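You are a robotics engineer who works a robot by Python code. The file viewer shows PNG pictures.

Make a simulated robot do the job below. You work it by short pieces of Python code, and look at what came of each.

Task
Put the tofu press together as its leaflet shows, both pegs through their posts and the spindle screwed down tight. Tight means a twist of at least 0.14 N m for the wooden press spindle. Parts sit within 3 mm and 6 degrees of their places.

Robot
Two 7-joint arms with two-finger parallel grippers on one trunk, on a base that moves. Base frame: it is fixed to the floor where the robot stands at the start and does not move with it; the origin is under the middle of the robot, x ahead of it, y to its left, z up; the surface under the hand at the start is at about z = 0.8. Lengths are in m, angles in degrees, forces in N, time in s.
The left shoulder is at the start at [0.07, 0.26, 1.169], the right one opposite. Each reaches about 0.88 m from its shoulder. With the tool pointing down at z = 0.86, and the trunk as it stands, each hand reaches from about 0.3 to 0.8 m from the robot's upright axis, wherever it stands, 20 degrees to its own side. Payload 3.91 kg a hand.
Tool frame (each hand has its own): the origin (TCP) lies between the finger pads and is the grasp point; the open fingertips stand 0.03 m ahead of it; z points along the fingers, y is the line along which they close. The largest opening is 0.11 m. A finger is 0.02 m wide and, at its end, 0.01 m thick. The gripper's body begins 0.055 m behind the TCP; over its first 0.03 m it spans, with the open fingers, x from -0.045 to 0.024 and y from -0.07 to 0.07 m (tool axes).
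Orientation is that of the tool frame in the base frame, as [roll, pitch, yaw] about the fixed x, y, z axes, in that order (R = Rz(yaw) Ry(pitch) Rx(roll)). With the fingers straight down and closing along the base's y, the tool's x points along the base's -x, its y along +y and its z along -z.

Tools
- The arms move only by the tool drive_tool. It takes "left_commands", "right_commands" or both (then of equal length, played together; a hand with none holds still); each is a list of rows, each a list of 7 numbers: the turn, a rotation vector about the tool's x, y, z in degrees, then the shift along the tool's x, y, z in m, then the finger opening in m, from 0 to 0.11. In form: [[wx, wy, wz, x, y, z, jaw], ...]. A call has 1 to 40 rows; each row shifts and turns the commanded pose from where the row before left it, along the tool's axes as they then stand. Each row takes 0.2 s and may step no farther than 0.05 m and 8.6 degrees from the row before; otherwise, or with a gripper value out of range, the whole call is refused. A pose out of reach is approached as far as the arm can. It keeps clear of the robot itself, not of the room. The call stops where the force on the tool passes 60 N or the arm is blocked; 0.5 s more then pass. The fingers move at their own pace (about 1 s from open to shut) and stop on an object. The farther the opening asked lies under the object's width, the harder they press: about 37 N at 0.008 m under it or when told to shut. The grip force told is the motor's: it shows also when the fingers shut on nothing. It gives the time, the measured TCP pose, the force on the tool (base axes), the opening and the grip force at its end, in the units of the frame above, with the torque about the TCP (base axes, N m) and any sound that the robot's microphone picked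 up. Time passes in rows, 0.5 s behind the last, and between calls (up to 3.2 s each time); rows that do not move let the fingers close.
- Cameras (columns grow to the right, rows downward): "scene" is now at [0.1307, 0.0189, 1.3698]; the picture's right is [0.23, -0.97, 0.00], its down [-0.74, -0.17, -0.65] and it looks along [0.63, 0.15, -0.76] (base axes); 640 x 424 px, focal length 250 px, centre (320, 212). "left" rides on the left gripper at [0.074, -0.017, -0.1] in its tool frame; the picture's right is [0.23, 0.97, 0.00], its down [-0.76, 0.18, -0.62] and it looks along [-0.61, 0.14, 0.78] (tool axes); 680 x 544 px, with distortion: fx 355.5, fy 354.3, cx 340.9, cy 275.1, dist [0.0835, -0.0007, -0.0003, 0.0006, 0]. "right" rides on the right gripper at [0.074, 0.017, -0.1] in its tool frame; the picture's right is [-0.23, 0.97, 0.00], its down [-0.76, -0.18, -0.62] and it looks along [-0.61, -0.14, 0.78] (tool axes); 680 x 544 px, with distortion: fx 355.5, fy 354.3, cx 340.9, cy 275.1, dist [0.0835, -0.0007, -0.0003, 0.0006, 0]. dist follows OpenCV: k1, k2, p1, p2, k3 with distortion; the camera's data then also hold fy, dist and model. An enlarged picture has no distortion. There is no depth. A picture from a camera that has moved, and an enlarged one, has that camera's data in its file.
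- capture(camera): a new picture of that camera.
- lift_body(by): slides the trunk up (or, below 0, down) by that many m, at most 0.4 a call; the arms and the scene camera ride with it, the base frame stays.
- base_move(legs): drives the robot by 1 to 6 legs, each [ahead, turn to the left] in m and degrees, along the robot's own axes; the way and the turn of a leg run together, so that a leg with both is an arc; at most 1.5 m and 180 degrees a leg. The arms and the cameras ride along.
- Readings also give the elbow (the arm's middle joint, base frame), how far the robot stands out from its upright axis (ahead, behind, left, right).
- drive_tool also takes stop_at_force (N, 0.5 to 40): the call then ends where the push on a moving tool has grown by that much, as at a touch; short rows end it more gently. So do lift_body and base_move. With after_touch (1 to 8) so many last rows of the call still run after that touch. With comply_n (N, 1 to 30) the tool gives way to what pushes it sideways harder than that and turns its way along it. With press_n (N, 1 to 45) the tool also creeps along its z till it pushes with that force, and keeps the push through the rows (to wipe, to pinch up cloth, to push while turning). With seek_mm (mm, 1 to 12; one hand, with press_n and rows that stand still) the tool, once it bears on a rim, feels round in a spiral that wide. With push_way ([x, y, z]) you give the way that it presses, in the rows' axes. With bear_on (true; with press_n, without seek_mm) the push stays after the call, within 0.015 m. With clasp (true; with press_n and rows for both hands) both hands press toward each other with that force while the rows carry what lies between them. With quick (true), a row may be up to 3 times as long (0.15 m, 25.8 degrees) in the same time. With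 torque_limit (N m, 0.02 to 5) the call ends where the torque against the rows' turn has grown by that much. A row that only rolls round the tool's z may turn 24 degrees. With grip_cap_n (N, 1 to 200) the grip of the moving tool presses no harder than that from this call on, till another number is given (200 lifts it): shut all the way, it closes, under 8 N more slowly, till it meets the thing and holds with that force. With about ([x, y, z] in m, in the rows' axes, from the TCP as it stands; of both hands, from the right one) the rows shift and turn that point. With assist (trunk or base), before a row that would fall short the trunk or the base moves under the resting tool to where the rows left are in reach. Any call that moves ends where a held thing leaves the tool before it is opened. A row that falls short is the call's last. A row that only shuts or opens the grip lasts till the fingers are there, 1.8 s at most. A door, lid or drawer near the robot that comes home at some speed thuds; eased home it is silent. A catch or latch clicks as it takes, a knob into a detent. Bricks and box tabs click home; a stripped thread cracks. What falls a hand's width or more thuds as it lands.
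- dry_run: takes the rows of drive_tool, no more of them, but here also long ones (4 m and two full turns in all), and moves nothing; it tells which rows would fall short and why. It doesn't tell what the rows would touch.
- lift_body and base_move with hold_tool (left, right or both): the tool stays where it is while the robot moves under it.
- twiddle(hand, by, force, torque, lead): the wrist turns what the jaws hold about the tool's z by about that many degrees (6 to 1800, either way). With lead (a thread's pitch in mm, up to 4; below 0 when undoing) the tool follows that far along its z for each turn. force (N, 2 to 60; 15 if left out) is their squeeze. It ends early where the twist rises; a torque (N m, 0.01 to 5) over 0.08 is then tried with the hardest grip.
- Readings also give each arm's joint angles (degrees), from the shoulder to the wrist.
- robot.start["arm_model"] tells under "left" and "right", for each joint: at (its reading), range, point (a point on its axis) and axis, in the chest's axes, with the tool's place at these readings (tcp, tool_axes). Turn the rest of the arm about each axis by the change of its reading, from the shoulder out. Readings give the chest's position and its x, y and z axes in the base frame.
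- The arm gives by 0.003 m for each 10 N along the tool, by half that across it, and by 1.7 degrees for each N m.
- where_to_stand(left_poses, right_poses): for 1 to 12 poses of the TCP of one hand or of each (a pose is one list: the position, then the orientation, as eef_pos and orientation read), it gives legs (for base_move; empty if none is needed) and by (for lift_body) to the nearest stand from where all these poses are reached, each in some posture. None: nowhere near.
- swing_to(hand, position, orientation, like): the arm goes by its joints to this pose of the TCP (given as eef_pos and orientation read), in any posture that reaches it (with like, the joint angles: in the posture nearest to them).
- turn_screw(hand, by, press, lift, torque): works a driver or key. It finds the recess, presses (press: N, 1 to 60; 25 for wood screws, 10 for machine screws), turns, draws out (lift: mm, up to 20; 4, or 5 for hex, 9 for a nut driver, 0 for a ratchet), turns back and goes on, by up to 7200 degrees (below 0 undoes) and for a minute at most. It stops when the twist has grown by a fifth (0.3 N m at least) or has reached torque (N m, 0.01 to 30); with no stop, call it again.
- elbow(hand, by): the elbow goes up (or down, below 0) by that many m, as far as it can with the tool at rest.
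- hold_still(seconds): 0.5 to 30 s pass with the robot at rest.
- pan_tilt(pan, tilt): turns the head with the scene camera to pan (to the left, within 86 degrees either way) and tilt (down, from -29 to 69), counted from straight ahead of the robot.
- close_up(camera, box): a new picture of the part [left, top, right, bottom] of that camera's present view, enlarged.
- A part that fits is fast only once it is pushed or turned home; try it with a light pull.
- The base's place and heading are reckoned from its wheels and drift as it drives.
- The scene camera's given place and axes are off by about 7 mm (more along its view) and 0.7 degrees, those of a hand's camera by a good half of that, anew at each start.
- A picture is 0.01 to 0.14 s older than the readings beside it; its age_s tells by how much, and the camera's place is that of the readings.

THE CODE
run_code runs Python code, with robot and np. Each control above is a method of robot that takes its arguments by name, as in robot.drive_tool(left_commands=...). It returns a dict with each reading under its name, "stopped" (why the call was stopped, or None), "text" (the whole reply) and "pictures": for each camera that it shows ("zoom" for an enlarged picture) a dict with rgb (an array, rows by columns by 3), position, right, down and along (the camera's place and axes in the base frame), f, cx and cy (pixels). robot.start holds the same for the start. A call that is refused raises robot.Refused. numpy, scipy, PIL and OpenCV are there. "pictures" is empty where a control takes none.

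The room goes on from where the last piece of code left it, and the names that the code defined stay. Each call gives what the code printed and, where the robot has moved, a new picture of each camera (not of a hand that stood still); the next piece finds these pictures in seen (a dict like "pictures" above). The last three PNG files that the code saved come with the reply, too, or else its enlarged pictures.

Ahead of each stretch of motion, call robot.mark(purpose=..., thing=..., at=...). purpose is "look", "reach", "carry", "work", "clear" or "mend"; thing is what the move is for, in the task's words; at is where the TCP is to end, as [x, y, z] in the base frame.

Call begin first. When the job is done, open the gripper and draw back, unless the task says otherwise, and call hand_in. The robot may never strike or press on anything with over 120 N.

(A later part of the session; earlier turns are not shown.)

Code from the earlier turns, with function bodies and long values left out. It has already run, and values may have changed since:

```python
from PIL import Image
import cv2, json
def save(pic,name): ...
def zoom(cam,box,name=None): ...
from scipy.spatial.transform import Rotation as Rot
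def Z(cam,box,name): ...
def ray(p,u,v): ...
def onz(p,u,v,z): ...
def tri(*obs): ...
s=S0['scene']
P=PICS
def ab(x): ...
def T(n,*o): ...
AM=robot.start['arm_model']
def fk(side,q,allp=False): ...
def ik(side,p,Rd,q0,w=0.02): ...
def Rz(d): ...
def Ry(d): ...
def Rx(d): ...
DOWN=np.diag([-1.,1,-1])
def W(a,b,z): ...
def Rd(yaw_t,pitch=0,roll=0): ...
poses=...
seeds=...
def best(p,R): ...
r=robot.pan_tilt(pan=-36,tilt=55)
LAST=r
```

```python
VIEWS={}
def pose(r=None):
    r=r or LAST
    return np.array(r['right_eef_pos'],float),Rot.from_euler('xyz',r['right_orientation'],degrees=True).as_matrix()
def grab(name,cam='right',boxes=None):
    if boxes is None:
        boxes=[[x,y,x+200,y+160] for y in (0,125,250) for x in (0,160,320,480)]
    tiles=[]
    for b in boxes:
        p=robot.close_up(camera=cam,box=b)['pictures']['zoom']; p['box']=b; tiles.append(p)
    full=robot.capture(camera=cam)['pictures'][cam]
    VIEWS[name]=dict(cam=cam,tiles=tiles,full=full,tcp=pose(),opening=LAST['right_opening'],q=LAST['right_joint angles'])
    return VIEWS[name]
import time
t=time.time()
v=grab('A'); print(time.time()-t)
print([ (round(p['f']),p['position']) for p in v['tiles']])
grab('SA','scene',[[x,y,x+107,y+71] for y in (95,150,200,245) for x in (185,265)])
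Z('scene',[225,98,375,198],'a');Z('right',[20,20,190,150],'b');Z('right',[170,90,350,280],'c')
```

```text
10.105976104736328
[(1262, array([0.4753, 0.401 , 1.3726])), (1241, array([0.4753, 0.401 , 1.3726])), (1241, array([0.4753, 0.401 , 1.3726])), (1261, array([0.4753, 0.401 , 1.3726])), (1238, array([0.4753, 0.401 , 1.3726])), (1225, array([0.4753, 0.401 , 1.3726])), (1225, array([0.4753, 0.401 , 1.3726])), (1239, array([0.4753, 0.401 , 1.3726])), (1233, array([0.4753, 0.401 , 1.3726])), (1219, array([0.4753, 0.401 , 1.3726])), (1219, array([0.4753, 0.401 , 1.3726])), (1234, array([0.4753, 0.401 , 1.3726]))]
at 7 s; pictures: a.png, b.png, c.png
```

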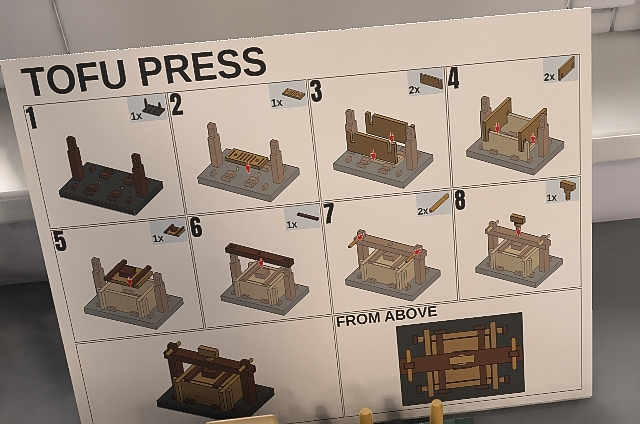

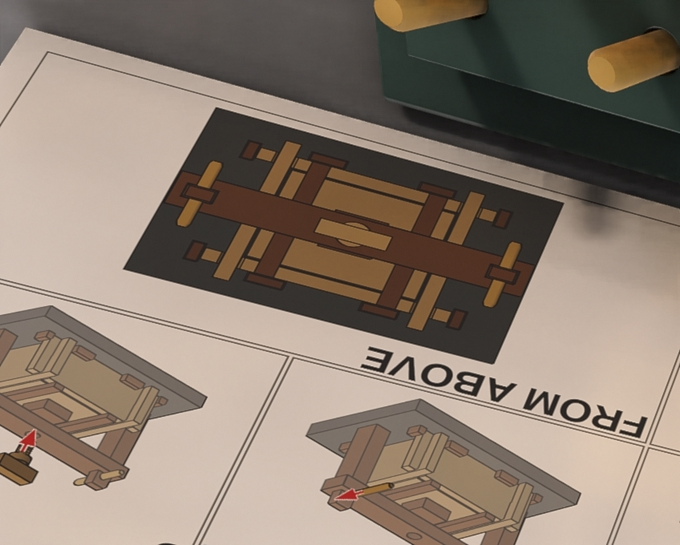

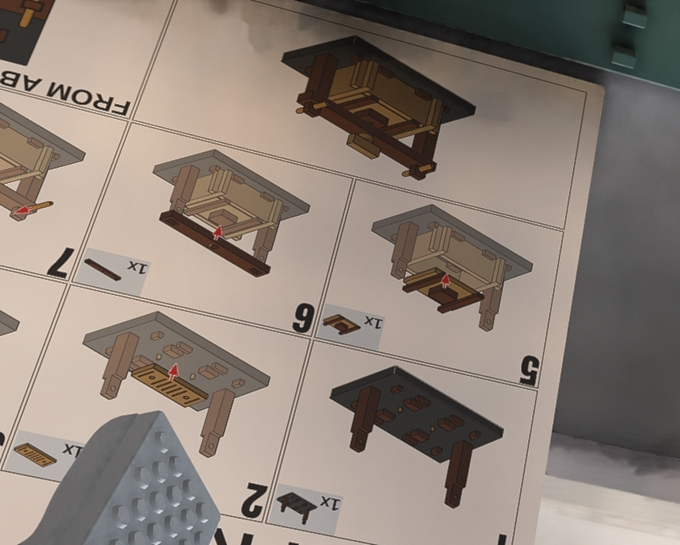

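```python
pb=P['b']; pz=Z('right',[48,30,166,122],'top')
c=np.array([[495,363],[124,268],[217,107],[564,203]],float)
c2=(c-[pb['cx'],pb['cy']])/pb['f']*pz['f']+[pz['cx'],pz['cy']]
H=cv2.getPerspectiveTransform(c2.astype(np.float32),np.float32([[20,20],[20+1080,20],[20+1080,20+760],[20,20+760]]))
im=cv2.warpPerspective(pz['rgb'],H,(1120,800),flags=cv2.INTER_CUBIC)
Image.fromarray(np.clip(im*1.8,0,255).astype(np.uint8)).save('toprect.png')

from scipy.spatial.transform import Slerp
def path(wps,p0=None,R0=None,j0=None,vmax=0.04,wmax=8.0,blend=0.04,ease=True):
    """wps: list of (p,R,jaw). returns rows along a corner-rounded path"""
    if p0 is None: p0,R0=CMD[0],CMD[1]
    if j0 is None: j0=CMD[2]
    ps=[np.array(p0)];Rs=[R0];js=[j0]
    for p,R,j in wps:
        ps.append(np.array(p,float) if p is not None else ps[-1]);Rs.append(R if R is not None else Rs[-1]);js.append(j if j is not None else js[-1])
    T=[0]
    for i in range(1,len(ps)):
        T.append(T[-1]+max(np.linalg.norm(ps[i]-ps[i-1])/vmax,np.degrees(Rot.from_matrix(Rs[i-1].T@Rs[i]).magnitude())/wmax,1e-3))
    T=np.array(T);sl=Slerp(T,Rot.from_matrix(Rs));ps=np.array(ps)
    lin=lambda t: np.array([np.interp(t,T,ps[:,k]) for k in range(3)])
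    def pos(t):
        for i in range(1,len(T)-1):
            h=min(blend/vmax,(T[i]-T[i-1])/2,(T[i+1]-T[i])/2)
            if h>0 and abs(t-T[i])<h:
                s=(t-T[i]+h)/(2*h); return (1-s)**2*lin(T[i]-h)+2*s*(1-s)*ps[i]+s*s*lin(T[i]+h)
        return lin(t)
    if ease and T[-1]>1.5:
        n=int(np.ceil(T[-1]+1.0)); w=np.ones(n); w[0]=w[-1]=0.5
    else: n=max(1,int(np.ceil(T[-1]))); w=np.ones(n)
    ts=np.minimum(np.cumsum(w)/w.sum()*T[-1],T[-1])
    rows=[];p=ps[0];R=Rs[0]
    for t in ts:
        pn=pos(t);Rn=sl(t).as_matrix()
        rows.append([*np.degrees(Rot.from_matrix(R.T@Rn).as_rotvec()),*(R.T@(pn-p)),float(np.interp(t,T,js))]);p,R=pn,Rn
    return [[float(x) for x in r] for r in rows],(ps[-1],Rs[-1],js[-1])
p0,R0=pose(); CMD=[p0,R0,0.11]
def show(r):
    p,R=pose(r); E=Rot.from_matrix(Rz(-24)@R@DOWN.T).as_euler('ZYX',degrees=True)
    print('stop',r['stopped'],'| t',r['time'],'ab',ab(p),'ypr',E.round(2),'F(ab)',ab(r['right_ft_force']).round(1),'T',ab(r['right_wrist_torque']).round(2),'open',r['right_opening'],r['right_finger_force'],'q',r['right_joint angles'])
    for l in r['text'].split('\n'):
        if not l.startswith(('left_','right_','time','trunk','robot x','stands','chest','head')): print('   >',l)
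rows,end=path([(W(.525,.18,1.0),Rd(100),0.08)])
print(len(rows)); print(robot.dry_run(right_commands=rows)['text'])
sA=VIEWS['SA']['tiles']; save(sA[6],'a.png')
```

```text
10
every row is in reach
at 7 s; pictures: scene, top.png, toprect.png, a.png
```

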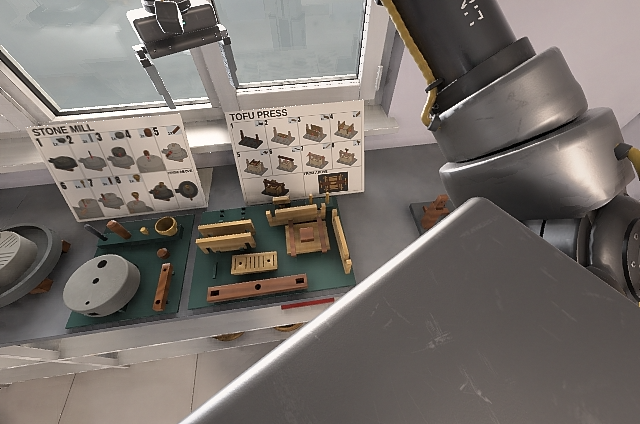

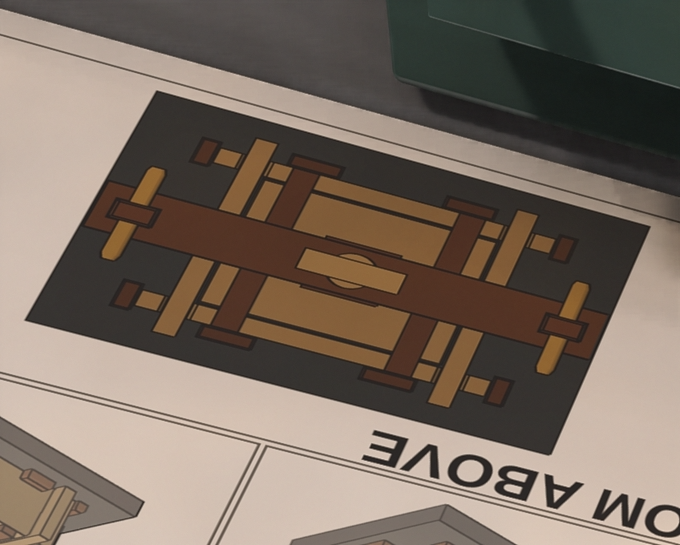

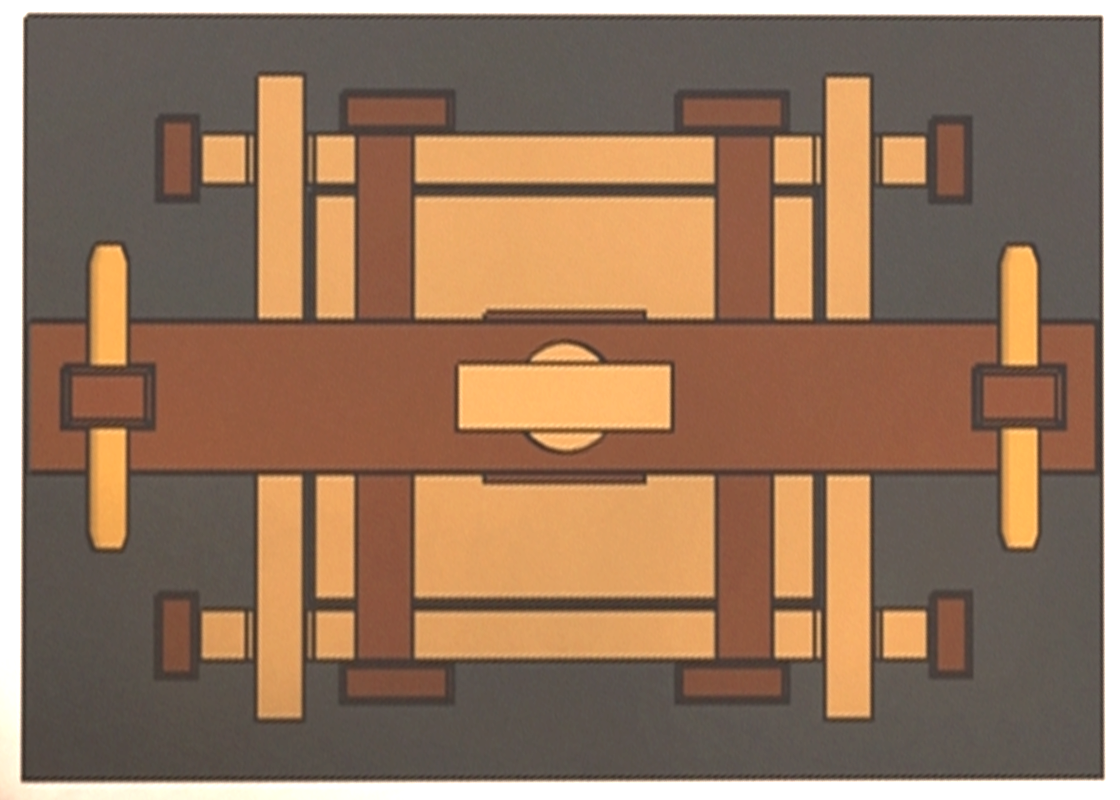

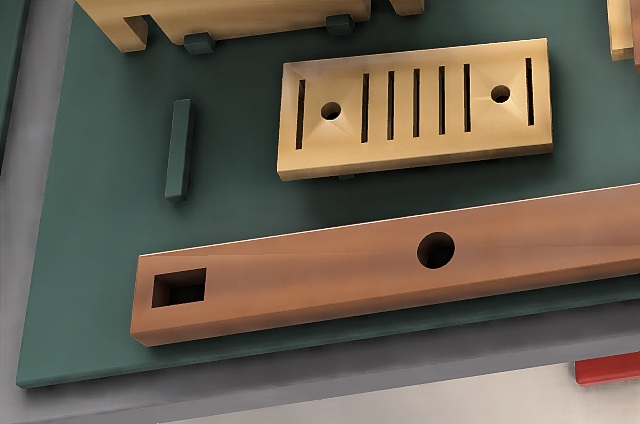

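```python
p=sA[6]
cs=[ab(onz(p,u,v,z)) for u,v,z in [(284,63,.826),(547,38,.818),(552,143,.818),(277,171,.826)]]
print(np.array(cs),np.mean(cs,0),np.degrees(np.arctan2(cs[0][1]-cs[1][1],cs[0][0]-cs[1][0])))
def go(wps,dry=False,hold=0,vmax=0.04,wmax=8.0,blend=0.04,ease=True,**kw):
    global LAST,CMD
    rows,end=path(wps,vmax=vmax,wmax=wmax,blend=blend,ease=ease)
    rows+= [[0,0,0,0,0,0,end[2]]]*hold
    if dry:
        t=robot.dry_run(right_commands=rows)['text']; print(len(rows),t); return t
    r=robot.drive_tool(right_commands=rows,**kw); LAST=r; show(r)
    p,R=pose(r)
    print('   err mm',(ab(p-end[0])*1000).round(1),'deg',ab(np.degrees(Rot.from_matrix(R@end[1].T).as_rotvec())).round(2))
    CMD=[end[0],end[1],end[2]] if (r['stopped'] is None and not ({'press_n','comply_n'}&set(kw))) else [p,R,end[2]]
    return r
c=np.mean(cs,0)
robot.mark(purpose='reach',thing='drain board',at=W(c[0],c[1],0.84).tolist())
go([(W(c[0],c[1]-0.01,1.0),Rd(102),0.08)])
grab('B');
```

```text
[[0.547  0.2481 0.826 ]
 [0.5476 0.1222 0.818 ]
 [0.4922 0.1217 0.818 ]
 [0.492  0.2477 0.826 ]] [0.5197 0.185  0.822 ] 90.24990045337661
stop None | t 10.5 ab [0.5196 0.1742 0.9998] ypr [101.9   0.4   0.1] F(ab) [ 0.1 -0.4  0.7] T [0.01 0.04 0.02] open 0.0792 0.0 q [108.2, 4.9, -124.9, 109.7, -53.3, 7.0, 117.7]
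   > right joints allow a turn about the tool's z of: [60.0, -290.0]
   err mm [-0.1 -0.7 -0.2] deg [-0.41  0.02 -0.1 ]
at 11 s; pictures: scene, right, 065_zoom.png, 066_zoom.png, 067_zoom.png
```

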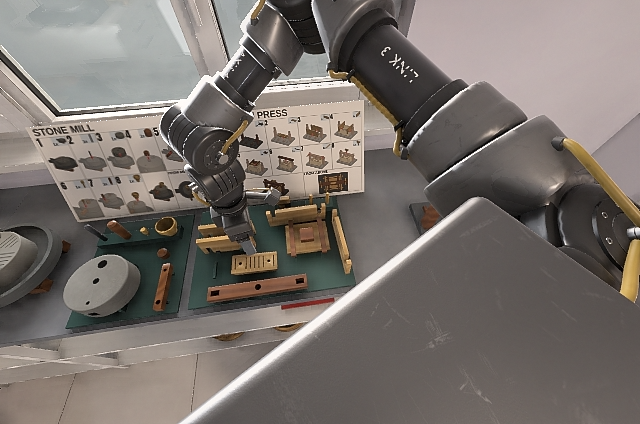

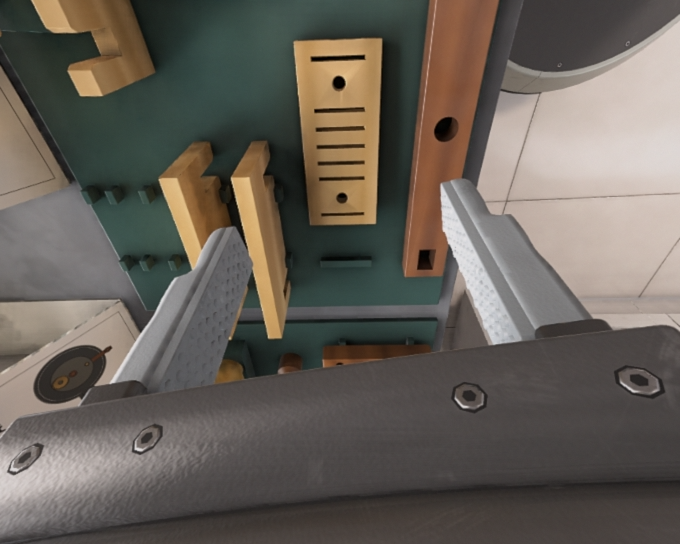

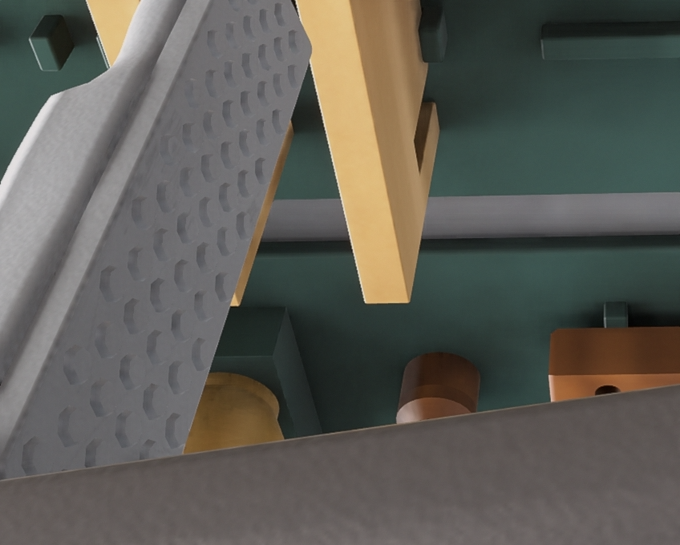

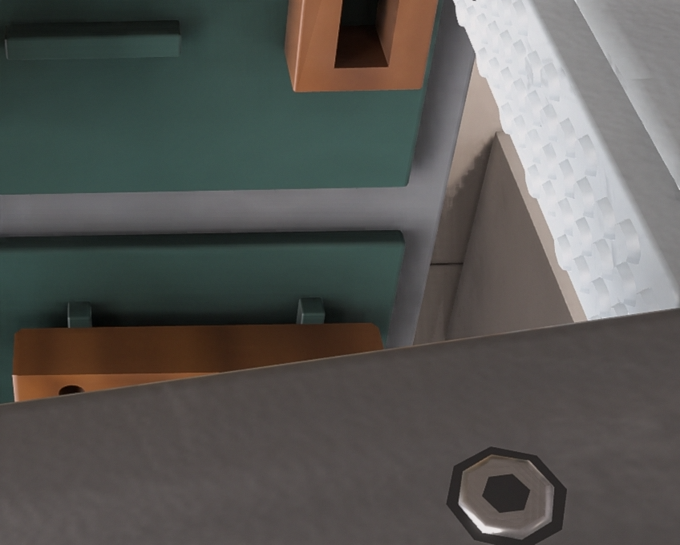

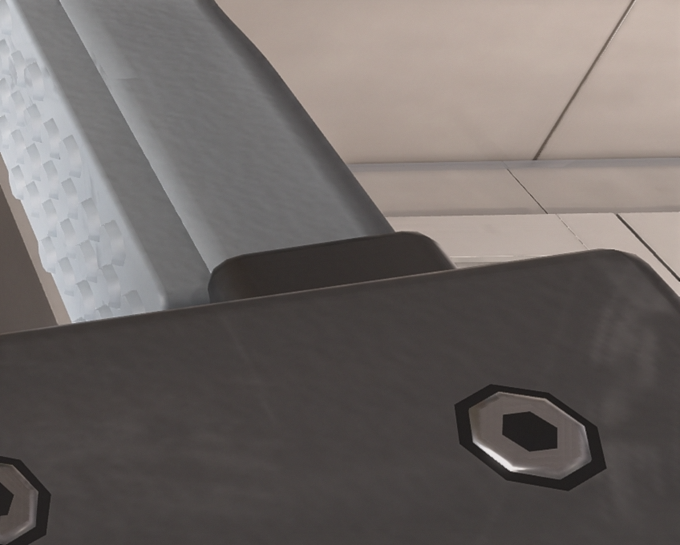

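```python
def mosaic(name,F=None):
    v=VIEWS[name]; T=v['tiles']
    F=F or float(np.round(np.median([t['f'] for t in T]),-1))
    x0=min(-t['cx']/t['f'] for t in T);x1=max((t['rgb'].shape[1]-t['cx'])/t['f'] for t in T)
    y0=min(-t['cy']/t['f'] for t in T);y1=max((t['rgb'].shape[0]-t['cy'])/t['f'] for t in T)
    cx=np.ceil(-x0*F);cy=np.ceil(-y0*F);Wd=int(cx+x1*F);Ht=int(cy+y1*F)
    acc=np.zeros((Ht,Wd,3),np.float32);wt=np.zeros((Ht,Wd),np.float32)
    for t in T:
        s=F/t['f']; h,w=t['rgb'].shape[:2]
        M=np.array([[s,0,cx-(t['cx']-.5)*s],[0,s,cy-(t['cy']-.5)*s]])   # mosaic: pixel centres at integers
        ww=np.minimum.outer(np.minimum(np.arange(h),np.arange(h)[::-1]),np.minimum(np.arange(w),np.arange(w)[::-1])).astype(np.float32).clip(0,30)
        wi=cv2.warpAffine(ww,M,(Wd,Ht)); acc+=cv2.warpAffine(t['rgb'].astype(np.float32),M,(Wd,Ht),flags=cv2.INTER_LINEAR,borderMode=cv2.BORDER_REPLICATE)*wi[...,None]; wt+=wi
    v['img']=(acc/np.maximum(wt,1e-6)[...,None]).clip(0,255).astype(np.uint8); v['valid']=wt>2
    t=T[0]; R=np.array([t['right'],t['down'],t['along']]).T; U,_,Vt=np.linalg.svd(R)
    v.update(F=F,cx=cx,cy=cy,R0=U@Vt,p0=np.array(t['position'])); return v
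for n in ['A','B','SA']: mosaic(n); print(n,VIEWS[n]['img'].shape,VIEWS[n]['F'],VIEWS[n]['cx'],VIEWS[n]['cy'])
VIEWS['S0']=dict(cam='scene',tiles=[P['s%d'%i] for i in range(1,9)]);mosaic('S0')
VIEWS['R0']=dict(cam='right',tiles=[P['r%d'%i] for i in range(1,4)],tcp=pose(robot.start),opening=0.11);mosaic('R0')
for n in ['A','B','R0']:
    v=VIEWS[n];p,R=v['tcp'];print(n,R.T@(v['p0']-p),(R.T@v['R0']).T.ravel())
def crop(name,box,sc=1,out=None,img=None,grid=True):
    im=(VIEWS[name]['img'] if img is None else img)[max(box[1],0):box[3],max(box[0],0):box[2]]
    im=cv2.resize(im,None,fx=sc,fy=sc,interpolation=cv2.INTER_CUBIC if sc>1 else cv2.INTER_AREA)
    if out: Image.fromarray(im).save(out)
    return im
crop('A',[0,0,2400,1500],0.5,'a.png');crop('B',[0,0,2400,1500],0.5,'b.png');crop('SA',[0,0,2400,1500],0.8,'c.png');
```

```text
A (1391, 2272, 3) 1240.0 1140.0 925.0
B (1391, 2272, 3) 1240.0 1140.0 925.0
SA (1317, 1115, 3) 1490.0 805.0 698.0
A [ 0.0748  0.0176 -0.1008] [-0.2266  0.974   0.0025 -0.7618 -0.1757 -0.6235 -0.6068 -0.1432  0.7818]
B [ 0.0751  0.0185 -0.1001] [-0.225   0.9744 -0.0008 -0.7603 -0.1761 -0.6253 -0.6094 -0.1401  0.7804]
R0 [ 0.0723  0.0148 -0.1004] [-0.2257  0.9742  0.002  -0.7626 -0.1754 -0.6226 -0.6062 -0.142   0.7825]
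at 11 s; pictures: a.png, b.png, c.png
```

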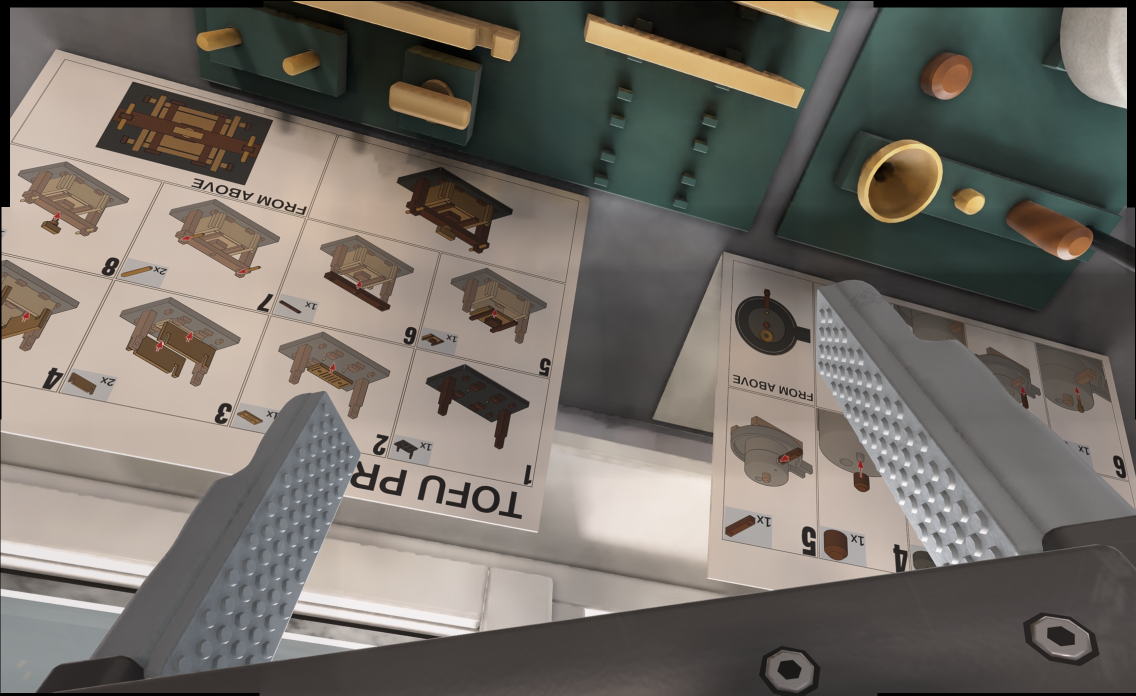

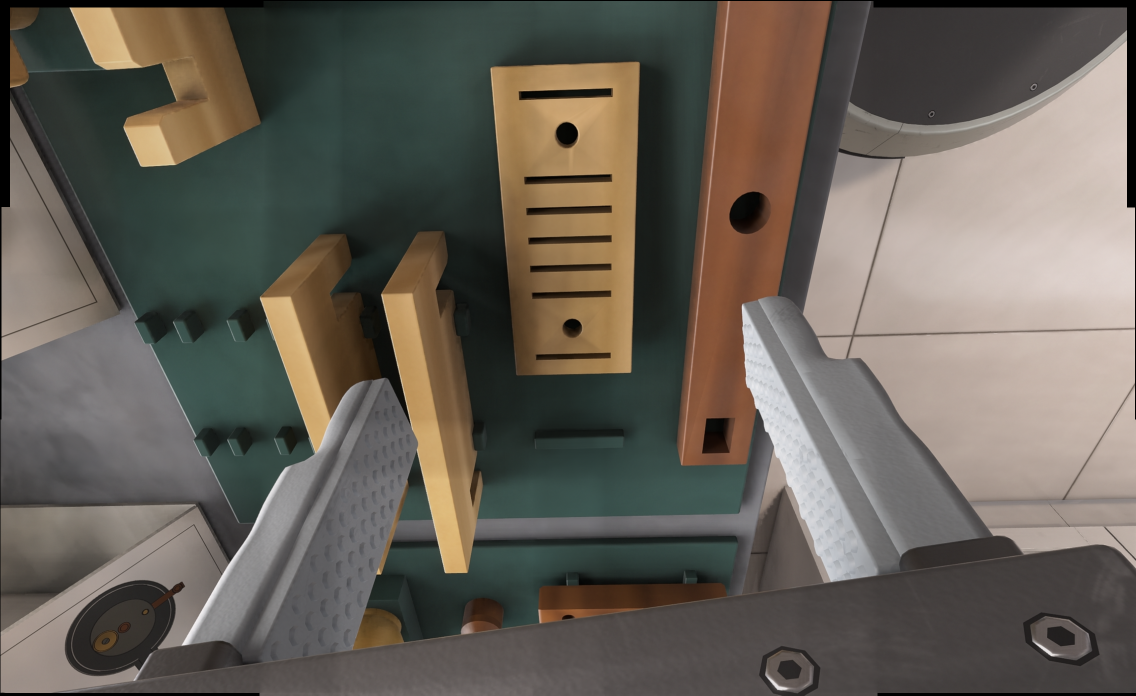

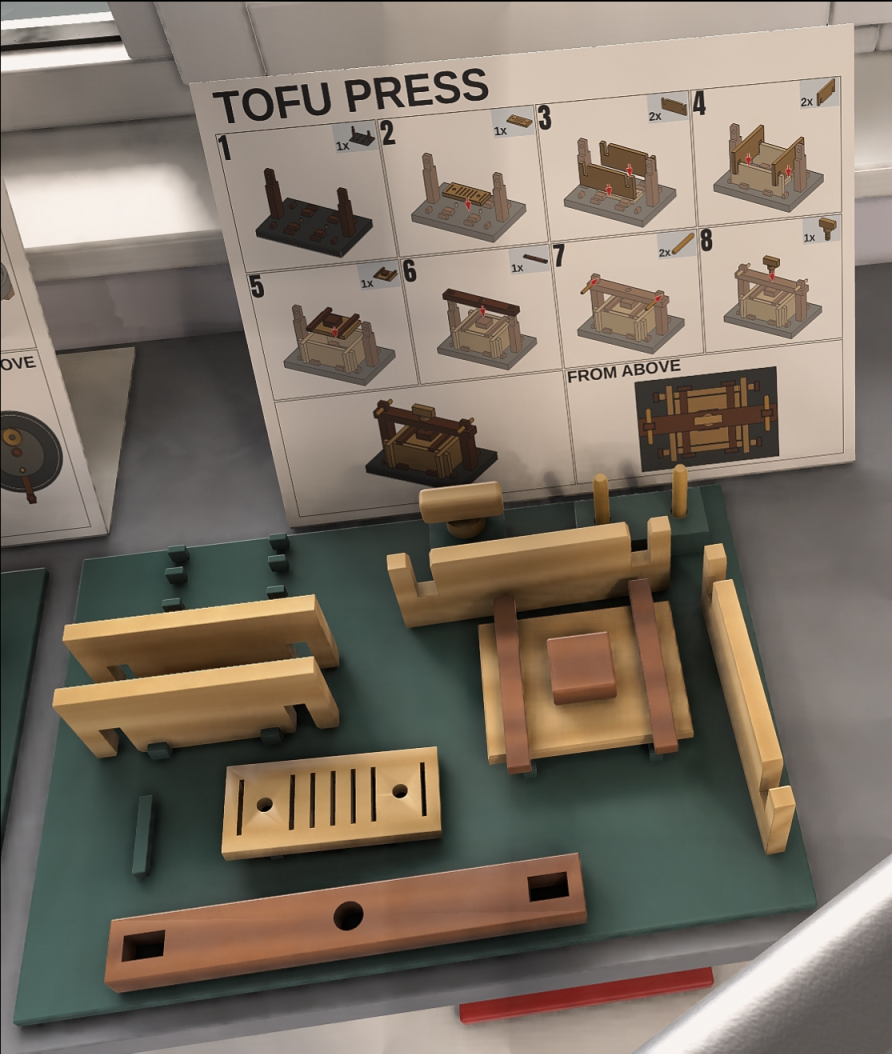

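```python
src=r'''
import numpy as np, cv2
from scipy.spatial.transform import Rotation as Rot
from scipy.ndimage import map_coordinates, gaussian_filter1d
from PIL import Image
# all in table coordinates (a,b,z), mm and degrees
X={};PRI={};INST={};OBS={};MODELS={};EXTRA={}
def setp(k,v,s):
    v=np.atleast_1d(np.array(v,float));X[k]=v.copy();PRI[k]=(v.copy(),np.ones(len(v))*np.array(s,float))
def rv(d):
    return cv2.Rodrigues(np.radians(np.array(d,float)))[0]
def ypr(v): return rv([0,0,v[0]])@rv([0,v[1],0])@rv([v[2],0,0])
TT=rv([0,0,-24])
RC0=np.array([[-0.2258,0.9742,0.0],[-0.7616,-0.1765,-0.6236],[-0.6075,-0.1408,0.7817]]).T
U,_,Vt=np.linalg.svd(RC0);RC0=U@Vt
setp('he',[74,17,-100,0,0,0],[3,3,3,.4,.4,.4])
setp('intr',[0,0,0],[0.001,0.001,0.001])
setp('sintr',[0,0,0],[0.002,0.001,0.001])
def addview(n,v,sig=None):
    if v['cam']=='right':
        p,R=v['tcp'];p=TT@p*1000;R=TT@R
        R2=TT@v['R0']@RC0.T; p2=TT@v['p0']*1000-R@np.array([74,17,-100.])
        v['tp']=0.8*p+0.2*p2; v['tR']=Rot.from_matrix([R,R2]).mean([.6,.4]).as_matrix()
        setp('v_'+n,np.zeros(6),sig or [.45,.45,.45,.07,.07,.07])
    else:
        v['tp']=TT@v['p0']*1000;v['tR']=TT@v['R0'];setp('v_'+n,np.zeros(6),sig or [8,8,8,.8,.8,.8])
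def toolpose(n):
    v=VIEWS[n];d=X['v_'+n];return v['tp']+d[:3],rv(d[3:])@v['tR']
def campose(n):
    p,R=toolpose(n)
    if VIEWS[n]['cam']=='right':
        h=X['he'];return p+R@h[:3],R@rv(h[3:])@RC0
    return p,R
def intr(n):
    v=VIEWS[n];k=X['intr' if v['cam']=='right' else 'sintr'];return v['F']*(1+k[0]),v['cx']+k[1]*v['F'],v['cy']+k[2]*v['F']
def proj(n,Pw):
    p,R=campose(n);F,cx,cy=intr(n);c=(np.asarray(Pw,float)-p)@R
    return c[...,:2]/np.maximum(c[...,2:],1)*F+[cx,cy]
def vray(n,u,w):
    p,R=campose(n);F,cx,cy=intr(n);d=R@np.array([(u-cx)/F,(w-cy)/F,1]);return p,d/np.linalg.norm(d)
def vz(n,u,w,z):
    p,d=vray(n,u,w);return p+d*(z-p[2])/d[2]
def vloc(n,inst,u,w,axis,val):
    p,d=vray(n,u,w);t,R=ipose(inst,n);p=R.T@(p-t);d=R.T@d;return p+d*(val-p[axis])/d[axis]
def vtri(*obs):
    A=np.zeros((3,3));b=np.zeros(3);L=[]
    for n,u,w in obs:
        o,d=vray(n,u,w);M=np.eye(3)-np.outer(d,d);A+=M;b+=M@o;L.append((o,M))
    x=np.linalg.solve(A,b);return x,[round(float(np.linalg.norm(M@(x-o))),2) for o,M in L]
FLIP=np.diag([-1.,1,-1])
def ipose(i,n=None):
    I=INST[i];q=X['p_'+i];t,R=q[:3],ypr(q[3:])
    if I['frame']=='hand':   # hand frame = tool frame flipped (z up)
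        p,Rt=toolpose(n);Rt=Rt@FLIP;return p+Rt@t,Rt@R
    if I['frame']!='world':
        p,Rt=ipose(I['frame'],n);return p+Rt@t,Rt@R
    return t,R
def ikeys(i):
    f=INST[i]['frame'];return ['p_'+i]+([] if f in('hand','world') else ikeys(f))
def inst(i,model,frame,q,s): INST[i]=dict(model=model,frame=frame);setp('p_'+i,q,s)
def model(name,fn,**d):
    MODELS[name]=dict(fn=fn,names=list(d));setp('d_'+name,[v[0] for v in d.values()],[v[1] for v in d.values()])
def dims(m): return dict(zip(MODELS[m]['names'],X['d_'+m]))
_c={}
def geom(m):
    k=(m,id(MODELS[m]['fn']),X['d_'+m].tobytes())
    if k not in _c:
        if len(_c)>3000:_c.clear()
        E,B=MODELS[m]['fn'](**dims(m));_c[k]=(np.array(E,float),np.array(B,float))
    return _c[k]
def wedges(i,n):
    t,R=ipose(i,n);return geom(INST[i]['model'])[0]@R.T+t
def vkeys(n): return ['v_'+n]+(['he','intr'] if VIEWS[n]['cam']=='right' else ['sintr'])
def hit(o,Pts,lo,hi):
    d=Pts-o;d=np.where(abs(d)<1e-9,1e-9,d);a=(lo-o)/d;b=(hi-o)/d
    t0=np.minimum(a,b).max(1);t1=np.maximum(a,b).min(1);return (t0<t1)&(t0<1)&(t1>0)
def visible(n,Pw,own=None):
    v=VIEWS[n];o,_=campose(n);ok=np.ones(len(Pw),bool)
    for i in v['inst']:
        t,R=ipose(i,n);m=0.35 if i==own else -0.2
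        for lo,hi in geom(INST[i]['model'])[1]: ok&=~hit(R.T@(o-t),(Pw-t)@R,lo+m,hi-m)
    uv=proj(n,Pw);H,Wd=v['valid'].shape
    ok&=(uv[:,0]>20)&(uv[:,0]<Wd-20)&(uv[:,1]>20)&(uv[:,1]<H-20)
    if 'valid2' not in v: v['valid2']=cv2.erode(v['valid'].astype(np.uint8),np.ones((25,25)))>0
    ok[ok]=v['valid2'][uv[ok,1].astype(int),uv[ok,0].astype(int)]
    if v['cam']=='right':
        t,R=toolpose(n);g=v['opening']*500;ol=R.T@(o-t);Pl=(Pw-t)@R
        for s in(1,-1):
            for (x,y0,y1,z0,z1) in[(10.5,-1,9,5,31),(12,-1,16,-25,10),(14,-1,19,-60,-25)]:
                ys=sorted([s*(g+y0),s*(g+y1)]);ok&=~hit(ol,Pl,np.array([-x,ys[0],z0]),np.array([x,ys[1],z1]))
        xn=(uv[:,0]-v['cx'])/v['F'];yn=(uv[:,1]-v['cy'])/v['F'];ok&=yn<0.235-0.1365*xn
    return ok
def samples(n,i,step=8):
    E=wedges(i,n);uv=proj(n,E);L=np.linalg.norm(uv[:,1]-uv[:,0],axis=1);ids=[];ts=[]
    for e,l in enumerate(L):
        if l<1.5: continue
        k=int(min(max(1,(l-6)//step),24));ids+=[e]*k;m=min(.5,5/l);ts+=list(np.linspace(m,1-m,k)) if k>1 else [.5]
    ids=np.array(ids);ts=np.array(ts);Pw=E[ids,0]*(1-ts[:,None])+E[ids,1]*ts[:,None];ok=visible(n,Pw,i)
    ids,ts,Pw=ids[ok],ts[ok],Pw[ok];T=(uv[ids,1]-uv[ids,0])/L[ids,None];return ids,ts,proj(n,Pw),T
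def detect(n,i,w=6,thr=2.5):
    v=VIEWS[n];ids,ts,uv,T=samples(n,i)
    if len(ids)==0: OBS.pop((n,i),None);return 0
    N=T[:,::-1]*[1,-1];s=np.arange(-w-3,w+3.01,.25);tt=np.arange(-2,2.1,1)
    G=uv[:,None,None]+s[None,:,None,None]*N[:,None,None]+tt[None,None,:,None]*T[:,None,None]
    pr=np.stack([map_coordinates(v['img'][...,c],[G[...,1],G[...,0]],order=1,output=np.float32).mean(2) for c in range(3)],-1)
    g=np.linalg.norm(gaussian_filter1d(pr,3.2,axis=1,order=1),axis=2)*4
    pk=np.zeros_like(g,bool);pk[:,1:-1]=(g[:,1:-1]>=g[:,:-2])&(g[:,1:-1]>g[:,2:]);pk&=abs(s)<=w
    sc=np.sqrt(g)*pk*np.exp(-.5*(s/(.8*w))**2);k=sc.argmax(1);r=np.arange(len(k));gm=g[r,k];ok=(sc[r,k]>0)&(gm>thr)
    OBS[(n,i)]=dict(ids=ids[ok],ts=ts[ok],uv=(uv+s[k,None]*N)[ok],N=N[ok],w=np.clip(gm[ok]/15,.25,1));return int(ok.sum())
def eres(n,i):
    o=OBS[(n,i)];E=wedges(i,n);t=o['ts'][:,None]
    return ((proj(n,E[o['ids'],0]*(1-t)+E[o['ids'],1]*t)-o['uv'])*o['N']).sum(1)
def addpts(n,i,L,sig=3):
    """L: list of (local point or fn(dims), u, v)"""
    def f():
        t,R=ipose(i,n);d=dims(INST[i]['model'])
        return ((proj(n,np.array([l[0](d) if callable(l[0]) else l[0] for l in L],float)@R.T+t)-np.array([l[1:] for l in L]))/sig).ravel()
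    EXTRA[('pts',n,i)]=(vkeys(n)+ikeys(i)+['d_'+INST[i]['model']],f)
COV={}
def solve(free=None,iters=3,c=1.0,sig=1.5):
    keys=[k for k in X if free is None or k in free];off={};m=0
    for k in keys: off[k]=m;m+=len(X[k])
    bl=[(vkeys(n)+ikeys(i)+['d_'+INST[i]['model']],(lambda n=n,i=i:eres(n,i)),o) for (n,i),o in OBS.items() if len(o['ids'])]+[(k,f,None) for k,f in EXTRA.values()]
    for it in range(iters):
        H=np.zeros((m,m));b=np.zeros(m)
        for k in keys:
            ix=np.arange(off[k],off[k]+len(X[k]));w=1/PRI[k][1]**2;H[ix,ix]+=w;b[ix]-=w*(X[k]-PRI[k][0])
        for ks,f,o in bl:
            ks=[k for k in dict.fromkeys(ks) if k in off]
            if not ks: continue
            r=f();J=[];ix=[]
            for k in ks:
                for j in range(len(X[k])):
                    h=1e-5 if 'intr' in k else 1e-3;x=X[k][j];X[k][j]=x+h;J.append((f()-r)/h);X[k][j]=x;ix.append(off[k]+j)
            J=np.array(J);w=o['w']/sig**2/(1+(r/c)**2) if o is not None else np.ones(len(r))
            H[np.ix_(ix,ix)]+=(J*w)@J.T;b[ix]-=(J*w)@r
        C=np.linalg.inv(H);d=C@b
        for k in keys: X[k]=X[k]+d[off[k]:off[k]+len(X[k])]
    for k in keys: COV[k]=np.sqrt(np.diag(C))[off[k]:off[k]+len(X[k])]
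def fit(pairs,free=None,ws=(10,6,4,3)):
    for w in ws:
        for n,i in pairs: detect(n,i,w)
        solve(free,iters=3,c=max(.6,w/5))
    print(' '.join('%s/%s:%d,%.2f'%(n,i,len(OBS[(n,i)]['ids']),np.median(abs(eres(n,i)))) for n,i in pairs if (n,i) in OBS and len(OBS[(n,i)]['ids'])))
def rep(*ks):
    for k in ks:
        if k.startswith('d_'): print(k,' '.join('%s=%.2f'%(a,b) for a,b in dims(k[2:]).items()))
        else: print(k,X[k].round(4 if 'intr' in k else 2),'+-',COV.get(k,np.zeros(1)).round(2))
def overlay(n,out,box=None,sc=None,insts=None,gain=1):
    v=VIEWS[n];insts=insts or v['inst'];S=[]
    for i in insts:
        E=wedges(i,n);L=np.linalg.norm(E[:,1]-E[:,0],axis=1)
        Pw=np.concatenate([e[0]+np.linspace(0,1,int(l/1.0)+2)[:,None]*(e[1]-e[0]) for e,l in zip(E,L)]);S.append(proj(n,Pw[visible(n,Pw,i)]))
    A=np.concatenate(S)
    if box is None: box=[*(A.min(0)-30).astype(int).clip(0),*(A.max(0)+30).astype(int)]
    im=v['img'][box[1]:box[3],box[0]:box[2]];sc=sc or min(4,1200/im.shape[1],900/im.shape[0])
    im=np.clip(cv2.resize(im,None,fx=sc,fy=sc,interpolation=cv2.INTER_CUBIC if sc>1 else cv2.INTER_AREA)*float(gain),0,255).astype(np.uint8)
    for k,s in enumerate(S):
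        for u in (s-box[:2]+.5)*sc-.5: cv2.circle(im,(int(round(u[0]*8)),int(round(u[1]*8))),5,[(0,255,255),(255,0,255),(0,255,0),(60,120,255)][k%4],-1,cv2.LINE_AA,3)
    Image.fromarray(im).save(out);print(out,n,'box',[int(b) for b in box],'scale %.3f'%sc)
def loop(Q): return [[Q[k],Q[(k+1)%len(Q)]] for k in range(len(Q))]
def rect(x0,x1,y0,y1,z): return [(x0,y0,z),(x1,y0,z),(x1,y1,z),(x0,y1,z)]
def box(x0,x1,y0,y1,z0,z1,bottom=True):
    x0,x1=sorted([x0,x1]);y0,y1=sorted([y0,y1]);a=rect(x0,x1,y0,y1,z0);b=rect(x0,x1,y0,y1,z1)
    return (loop(a) if bottom else [])+loop(b)+[[p,q] for p,q in zip(a,b)],[[(x0,y0,z0),(x1,y1,z1)]]
def cbox(x0,x1,y0,y1,z0,z1,c,cz,bottom=True):
    x0,x1=sorted([x0,x1]);y0,y1=sorted([y0,y1]);E,B=box(x0,x1,y0,y1,z0,z1-cz,bottom)
    a=rect(x0,x1,y0,y1,z1-cz);b=rect(x0+c,x1-c,y0+c,y1-c,z1)
    return E+loop(b)+[[p,q] for p,q in zip(a,b)],B+[[(x0+c,y0+c,z0),(x1-c,y1-c,z1)],[(x0+c/2,y0+c/2,z0),(x1-c/2,y1-c/2,z1-cz/2)]]
def circ(c,r,ax=2,n=20):
    t=np.arange(n)*2*np.pi/n;r=r/np.cos(np.pi/n);Q=np.tile(np.array(c,float),(n,1));o=[k for k in range(3) if k!=ax]
    Q[:,o[0]]+=r*np.cos(t);Q[:,o[1]]+=r*np.sin(t);return loop([tuple(q) for q in Q])
def m_drain(L,Wd,H,hx,r):
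    E,B=box(-L/2,L/2,-Wd/2,Wd/2,0,H);return E+circ((hx,0,H),r)+circ((-hx,0,H),r),B
def m_wall(L,T,H,sx,sw,sd,cx,cz,up=True):
    h=[(sx-sw/2-cx,H),(sx-sw/2,H-cz),(sx-sw/2,H-sd),(sx+sw/2,H-sd),(sx+sw/2,H-cz),(sx+sw/2+cx,H),(L/2,H),(L/2,0)]
    pr=h+[(-x,z) for x,z in h[::-1]];bx=[(-L/2,L/2,0,H-sd),(-sx+sw/2,sx-sw/2,0,H-cz),(-sx+sw/2+cx,sx-sw/2-cx,0,H),(sx+sw/2,L/2,0,H-cz),(sx+sw/2+cx,L/2,0,H),(-L/2,-sx-sw/2,0,H-cz),(-L/2,-sx-sw/2-cx,0,H)]
    if not up: pr=[(x,H-z) for x,z in pr];bx=[(a,b,H-d,H-c) for a,b,c,d in bx]
    a=[(x,-T/2,z) for x,z in pr];b=[(x,T/2,z) for x,z in pr]
    return loop(a)+loop(b)+[[p,q] for p,q in zip(a,b)],[[(a,-T/2,c),(b,T/2,d)] for a,b,c,d in bx]
def m_beam(L,Wd,H,hx,hl,hw,r):
    E,B=box(-L/2,L/2,-Wd/2,Wd/2,0,H)
    for s in(1,-1): E+=loop(rect(s*hx-hl/2,s*hx+hl/2,-hw/2,hw/2,H))
    return E+circ((0,0,H),r),B
def m_lid(L,Wd,H,rx,rw,rl,rh,bl,bh):
    E,B=box(-L/2,L/2,-Wd/2,Wd/2,0,H)
    for q in[(rx-rw/2,rx+rw/2,-rl/2,rl/2,H,H+rh),(-rx-rw/2,-rx+rw/2,-rl/2,rl/2,H,H+rh),(-bl/2,bl/2,-bl/2,bl/2,H,H+bh)]:
        e,b=box(*q);E+=e;B+=b
    return E,B
'''
open('vis.py','w').write(src); exec(src)
model('drain',m_drain,L=(126,4),Wd=(55,3),H=(10,2),hx=(40,2),r=(4.3,1))
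model('long',m_wall,L=(185,4),T=(12,.3),H=(70,4),sx=(72,2),sw=(13.5,1),sd=(35,3),cx=(2,1),cz=(4,2))
model('end',lambda **k:m_wall(up=False,**k),L=(152,4),T=(12,.3),H=(70,4),sx=(56,2),sw=(13.5,1),sd=(35,3),cx=(2,1),cz=(4,2))
model('beam',m_beam,L=(272,5),Wd=(36,2),H=(22,3),hx=(116,3),hl=(24,2),hw=(17,2),r=(9,1))
model('lid',m_lid,L=(128,4),Wd=(96,4),H=(10,2),rx=(46,2),rw=(14,2),rl=(124,4),rh=(10,3),bl=(40,2),bh=(20,4))
for n in ['A','B','SA']: addview(n,VIEWS[n])
addview('S0',VIEWS['S0'],[15,15,10,1,1,2]);addview('R0',VIEWS['R0'],[15,15,1,.1,.1,2])
inst('tool','drain','hand',[0,0,0,0,180,0],1e-3)
for n,g,L in [('A',55,[(650,784,-1),(720,910,-1),(1634,580,1),(1634,744,1)]),('B',39.6,[(772,757,-1),(838,886,-1),(1484,610,1),(1492,772,1)])]:
    for u,v,sg in L: print(n,vloc(n,'tool',u,v,1,sg*g))
print(vtri(('A',1170,80),('B',522,596),('SA',394,744)),vtri(('A',1170,80),('B',522,596)))
print(vtri(('A',1024,122),('B',282,334)),vtri(('B',282,334),('SA',484,696)))
print(vtri(('B',984,136),('SA',546,934)),vtri(('B',1034,750),('SA',284,959)))
```

```text
A [ 12.5374 -55.      21.4001]
A [ -6.1704 -55.      21.2649]
A [11.7493 55.     22.4656]
A [-7.5892 55.     21.4575]
B [ 13.0348 -39.6     20.7599]
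B [ -6.3099 -39.6     21.7593]
B [12.1902 39.6    21.9093]
B [-8.8761 39.6    23.2023]
(array([632.1966, 189.8869, 878.485 ]), [2.96, 3.81, 4.88]) (array([631.7442, 190.9407, 884.6327]), [1.82, 1.82])
(array([655.4406, 146.6894, 885.0816]), [2.44, 2.44]) (array([682.6018, 150.7121, 840.7002]), [3.75, 3.75])
(array([549.2386, 124.9165, 813.0548]), [2.05, 2.05]) (array([544.8916, 248.8391, 834.197 ]), [4.01, 4.01])
at 11 s; pictures: none, as the robot has not moved
```

```python
def m_rect(L,Wd): return loop(rect(-L/2,L/2,-Wd/2,Wd/2,0)),[[(-L/2,-Wd/2,-2),(L/2,Wd/2,-1)]]
model('mat',m_rect,L=(440,15),Wd=(310,15));model('leaf',m_rect,L=(380,30),Wd=(270,30))
UP=[10,10,10,5,.02,.02]
inst('mat','mat','world',[580,135,808,-90,0,0],UP)
inst('leaf','leaf','world',[800,10,920,-90,0,65],[40,40,40,10,.02,10])
inst('drain0','drain','world',[520,185,812,-90,4,0],[10,10,10,5,5,2])
inst('E1','end','world',[588,265,808,-90,0,0],[10,10,10,5,.02,.3]);inst('E2','end','world',[633,265,808,-90,0,0],[10,10,10,5,.02,.3])
inst('L1','long','world',[660,52,808,-90,0,0],UP);inst('L2','long','world',[560,-60,808,0,0,0],UP)
inst('beam0','beam','world',[455,160,815,-90,0,0],[10,10,10,5,1,1]);inst('lid0','lid','world',[587,28,815,-90,0,0],[10,10,10,5,1,1])
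def C(sx,sy,sz,w='Wd'): return lambda d:(sx*d['L']/2,sy*d[w if w in d else 'T']/2,sz*d.get('H',0))
def t2m(n,p,u,v):
    V=VIEWS[n]; return (u-p['cx'])/p['f']*V['F']+V['cx'],(v-p['cy'])/p['f']*V['F']+V['cy']
addpts('B','drain0',[(C(1,1,1),984,136),(C(1,-1,1),1278,124),(C(-1,-1,1),1262,744),(C(-1,1,1),1034,750)])
addpts('SA','drain0',[(C(1,1,1),546,934),(C(1,-1,1),551,1038),(C(-1,-1,1),277,1066),(C(-1,1,1),284,959)])
addpts('B','E1',[(C(1,1,1),764,588),(C(1,-1,1),826,586),(C(-1,1,1),892,1144),(C(-1,-1,1),936,1144),(C(1,-1,0),884,462)])
addpts('SA','E1',[(C(1,1,1),392,821),(C(-1,1,1),69,862),(C(-1,-1,1),66,881),(C(1,-1,1),394,840)])
addpts('B','E2',[(C(1,1,1),522,596),(C(1,-1,1),578,592),(C(1,-1,0),690,468)]);addpts('SA','E2',[(C(1,1,1),394,744),(C(-1,1,1),82,783)])
addpts('A','E2',[(C(1,1,1),1170,80),(C(-1,1,1),1594,216),(C(-1,-1,1),1608,182)])
addpts('B','L1',[(C(-1,1,1),282,334),(C(-1,-1,1),352,326),(C(-1,-1,0),520,244)])
addpts('SA','L1',[(C(-1,1,1),484,696),(C(1,1,1),835,645),(C(-1,-1,0),506,785)]);addpts('A','L1',[(C(-1,1,1),1024,122)])
addpts('SA','L2',[(C(1,1,1),880,685),(C(1,-1,1),901,680),(C(-1,1,1),966,1010),(C(-1,-1,1),994,1006),(C(-1,1,0),959,1066)])
addpts('SA','beam0',[(C(-1,1,1),138,1151),(C(1,1,1),724,1066),(C(1,-1,1),731,1138),(C(-1,-1,1),131,1226)])
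addpts('B','beam0',[(C(-1,1,1),1368,930),(C(-1,-1,1),1494,928),(C(0,0,1),1498,425)])
addpts('SA','lid0',[(C(-1,1,1),599,783),(C(1,1,1),835,751),(C(1,-1,1),865,913),(C(-1,-1,1),609,948)])
addpts('SA','mat',[(C(-1,1,0),104,699),(C(1,1,0),900,606),(C(1,-1,0),1019,1130),(C(-1,-1,0),18,1277)],5)
addpts('B','mat',[(C(-1,1,0),480,1046),(C(-1,-1,0),1480,1024)],5);addpts('A','mat',[(C(-1,1,0),1496,462)],5)
addpts('SA','leaf',[(C(-1,1,0),238,104),(C(1,1,0),1067,30),(C(1,-1,0),1069,578),(C(-1,-1,0),362,660)])
addpts('A','leaf',[(C(-1,1,0),1076,1062),(C(1,-1,0),114,98),(C(-1,-1,0),1180,392)]);addpts('B','leaf',[(C(-1,-1,0),236,622)],5)
addpts('S0','E1',[(C(1,1,1),*t2m('S0',P['s1'],432,207))]);addpts('S0','E2',[(C(-1,1,1),*t2m('S0',P['s1'],87,183))])
addpts('S0','L1',[(C(1,1,1),*t2m('S0',P['s2'],427,111)),(C(-1,-1,0),*t2m('S0',P['s2'],83,285))])
addpts('S0','drain0',[(C(1,1,1),*t2m('S0',P['s4'],556,49))]);addpts('S0','beam0',[(C(-1,1,1),*t2m('S0',P['s4'],62,290)),(C(1,1,1),*t2m('S0',P['s8'],413,172))])
for i in ['E1','E2','L1','L2']: EXTRA[('on',i)]=(['p_'+i,'p_mat'],lambda i=i:np.array([(X['p_'+i][2]-X['p_mat'][2])/0.2]))
setp('fing',[9.7,27],[.5,3])
FO=[('A',55,[(650,784,-1,1),(720,910,-1,-1),(1634,580,1,1),(1634,744,1,-1)]),('B',39.6,[(772,757,-1,1),(838,886,-1,-1),(1484,610,1,1),(1492,772,1,-1)])]
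def fres():
    o=[]
    for n,g,L in FO:
        t,R=toolpose(n)
        for u,v,sy,sx in L: o+=list((proj(n,t+R@np.array([sx*X['fing'][0],sy*g,X['fing'][1]]))-[u,v])/5)
    return np.array(o)
EXTRA['fing']=(['he','intr','fing'],fres)
solve(iters=6); rep('he','fing','v_A','v_B','v_SA','v_S0','p_mat','d_mat','p_leaf','d_leaf','p_drain0','d_drain','d_long','d_end','d_beam')
for k,(ks,f) in EXTRA.items(): print(k,abs(f()).max().round(1),end='; ')
crop('B',[300,700,900,1391],1.2,'a.png');crop('B',[1420,550,2100,1200],1.2,'b.png');
```

```text
he [ 71.55  17.5  -95.99   0.24  -0.06  -0.21] +- [0.49 0.6  1.82 0.15 0.14 0.21]
fing [ 9.74 25.51] +- [0.21 1.84]
v_A [-0.02 -0.04  0.03 -0.01  0.    0.01] +- [0.44 0.43 0.44 0.07 0.07 0.07]
v_B [ 0.12 -0.06 -0.08  0.01  0.   -0.01] +- [0.44 0.43 0.44 0.07 0.07 0.07]
v_SA [-3.74 -0.2   6.91  0.36 -0.25  0.21] +- [3.9  3.76 3.92 0.24 0.33 0.26]
v_S0 [-2.03  0.4   7.02  0.34 -0.1   0.43] +- [6.   6.23 5.53 0.45 0.52 0.39]
p_mat [578.71 142.71 809.93 -89.1    0.     0.  ] +- [1.33 1.4  2.4  0.3  0.02 0.02]
d_mat L=456.56 Wd=318.02
p_leaf [821.75  22.05 939.17 -89.19  -0.    60.48] +- [2.71 1.39 3.43 0.27 0.02 0.88]
d_leaf L=417.93 Wd=300.64
p_drain0 [519.51 191.78 817.43 -89.21   4.85   0.15] +- [0.74 0.93 3.18 0.34 1.17 1.42]
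d_drain L=126.32 Wd=55.17 H=10.19 hx=40.00 r=4.30
d_long L=181.99 T=11.92 H=68.38 sx=72.00 sw=13.50 sd=35.00 cx=2.00 cz=4.00
d_end L=151.60 T=11.60 H=69.38 sx=56.00 sw=13.50 sd=35.00 cx=2.00 cz=4.00
d_beam L=266.46 Wd=34.42 H=21.43 hx=116.00 hl=24.00 hw=17.00 r=9.00
('pts', 'B', 'drain0') 0.3; ('pts', 'SA', 'drain0') 0.1; ('pts', 'B', 'E1') 0.8; ('pts', 'SA', 'E1') 0.8; ('pts', 'B', 'E2') 1.1; ('pts', 'SA', 'E2') 0.9; ('pts', 'A', 'E2') 0.8; ('pts', 'B', 'L1') 0.9; ('pts', 'SA', 'L1') 0.8; ('pts', 'A', 'L1') 0.8; ('pts', 'SA', 'L2') 0.9; ('pts', 'SA', 'beam0') 0.4; ('pts', 'B', 'beam0') 0.4; ('pts', 'SA', 'lid0') 0.4; ('pts', 'SA', 'mat') 0.4; ('pts', 'B', 'mat') 0.3; ('pts', 'A', 'mat') 0.4; ('pts', 'SA', 'leaf') 0.4; ('pts', 'A', 'leaf') 0.3; ('pts', 'B', 'leaf') 0.5; ('pts', 'S0', 'E1') 0.2; ('pts', 'S0', 'E2') 0.3; ('pts', 'S0', 'L1') 0.2; ('pts', 'S0', 'drain0') 0.2; ('pts', 'S0', 'beam0') 0.4; ('on', 'E1') 0.1; ('on', 'E2') 0.1; ('on', 'L1') 0.0; ('on', 'L2') 0.0; fing 0.9;
at 11 s; pictures: a.png, b.png
```

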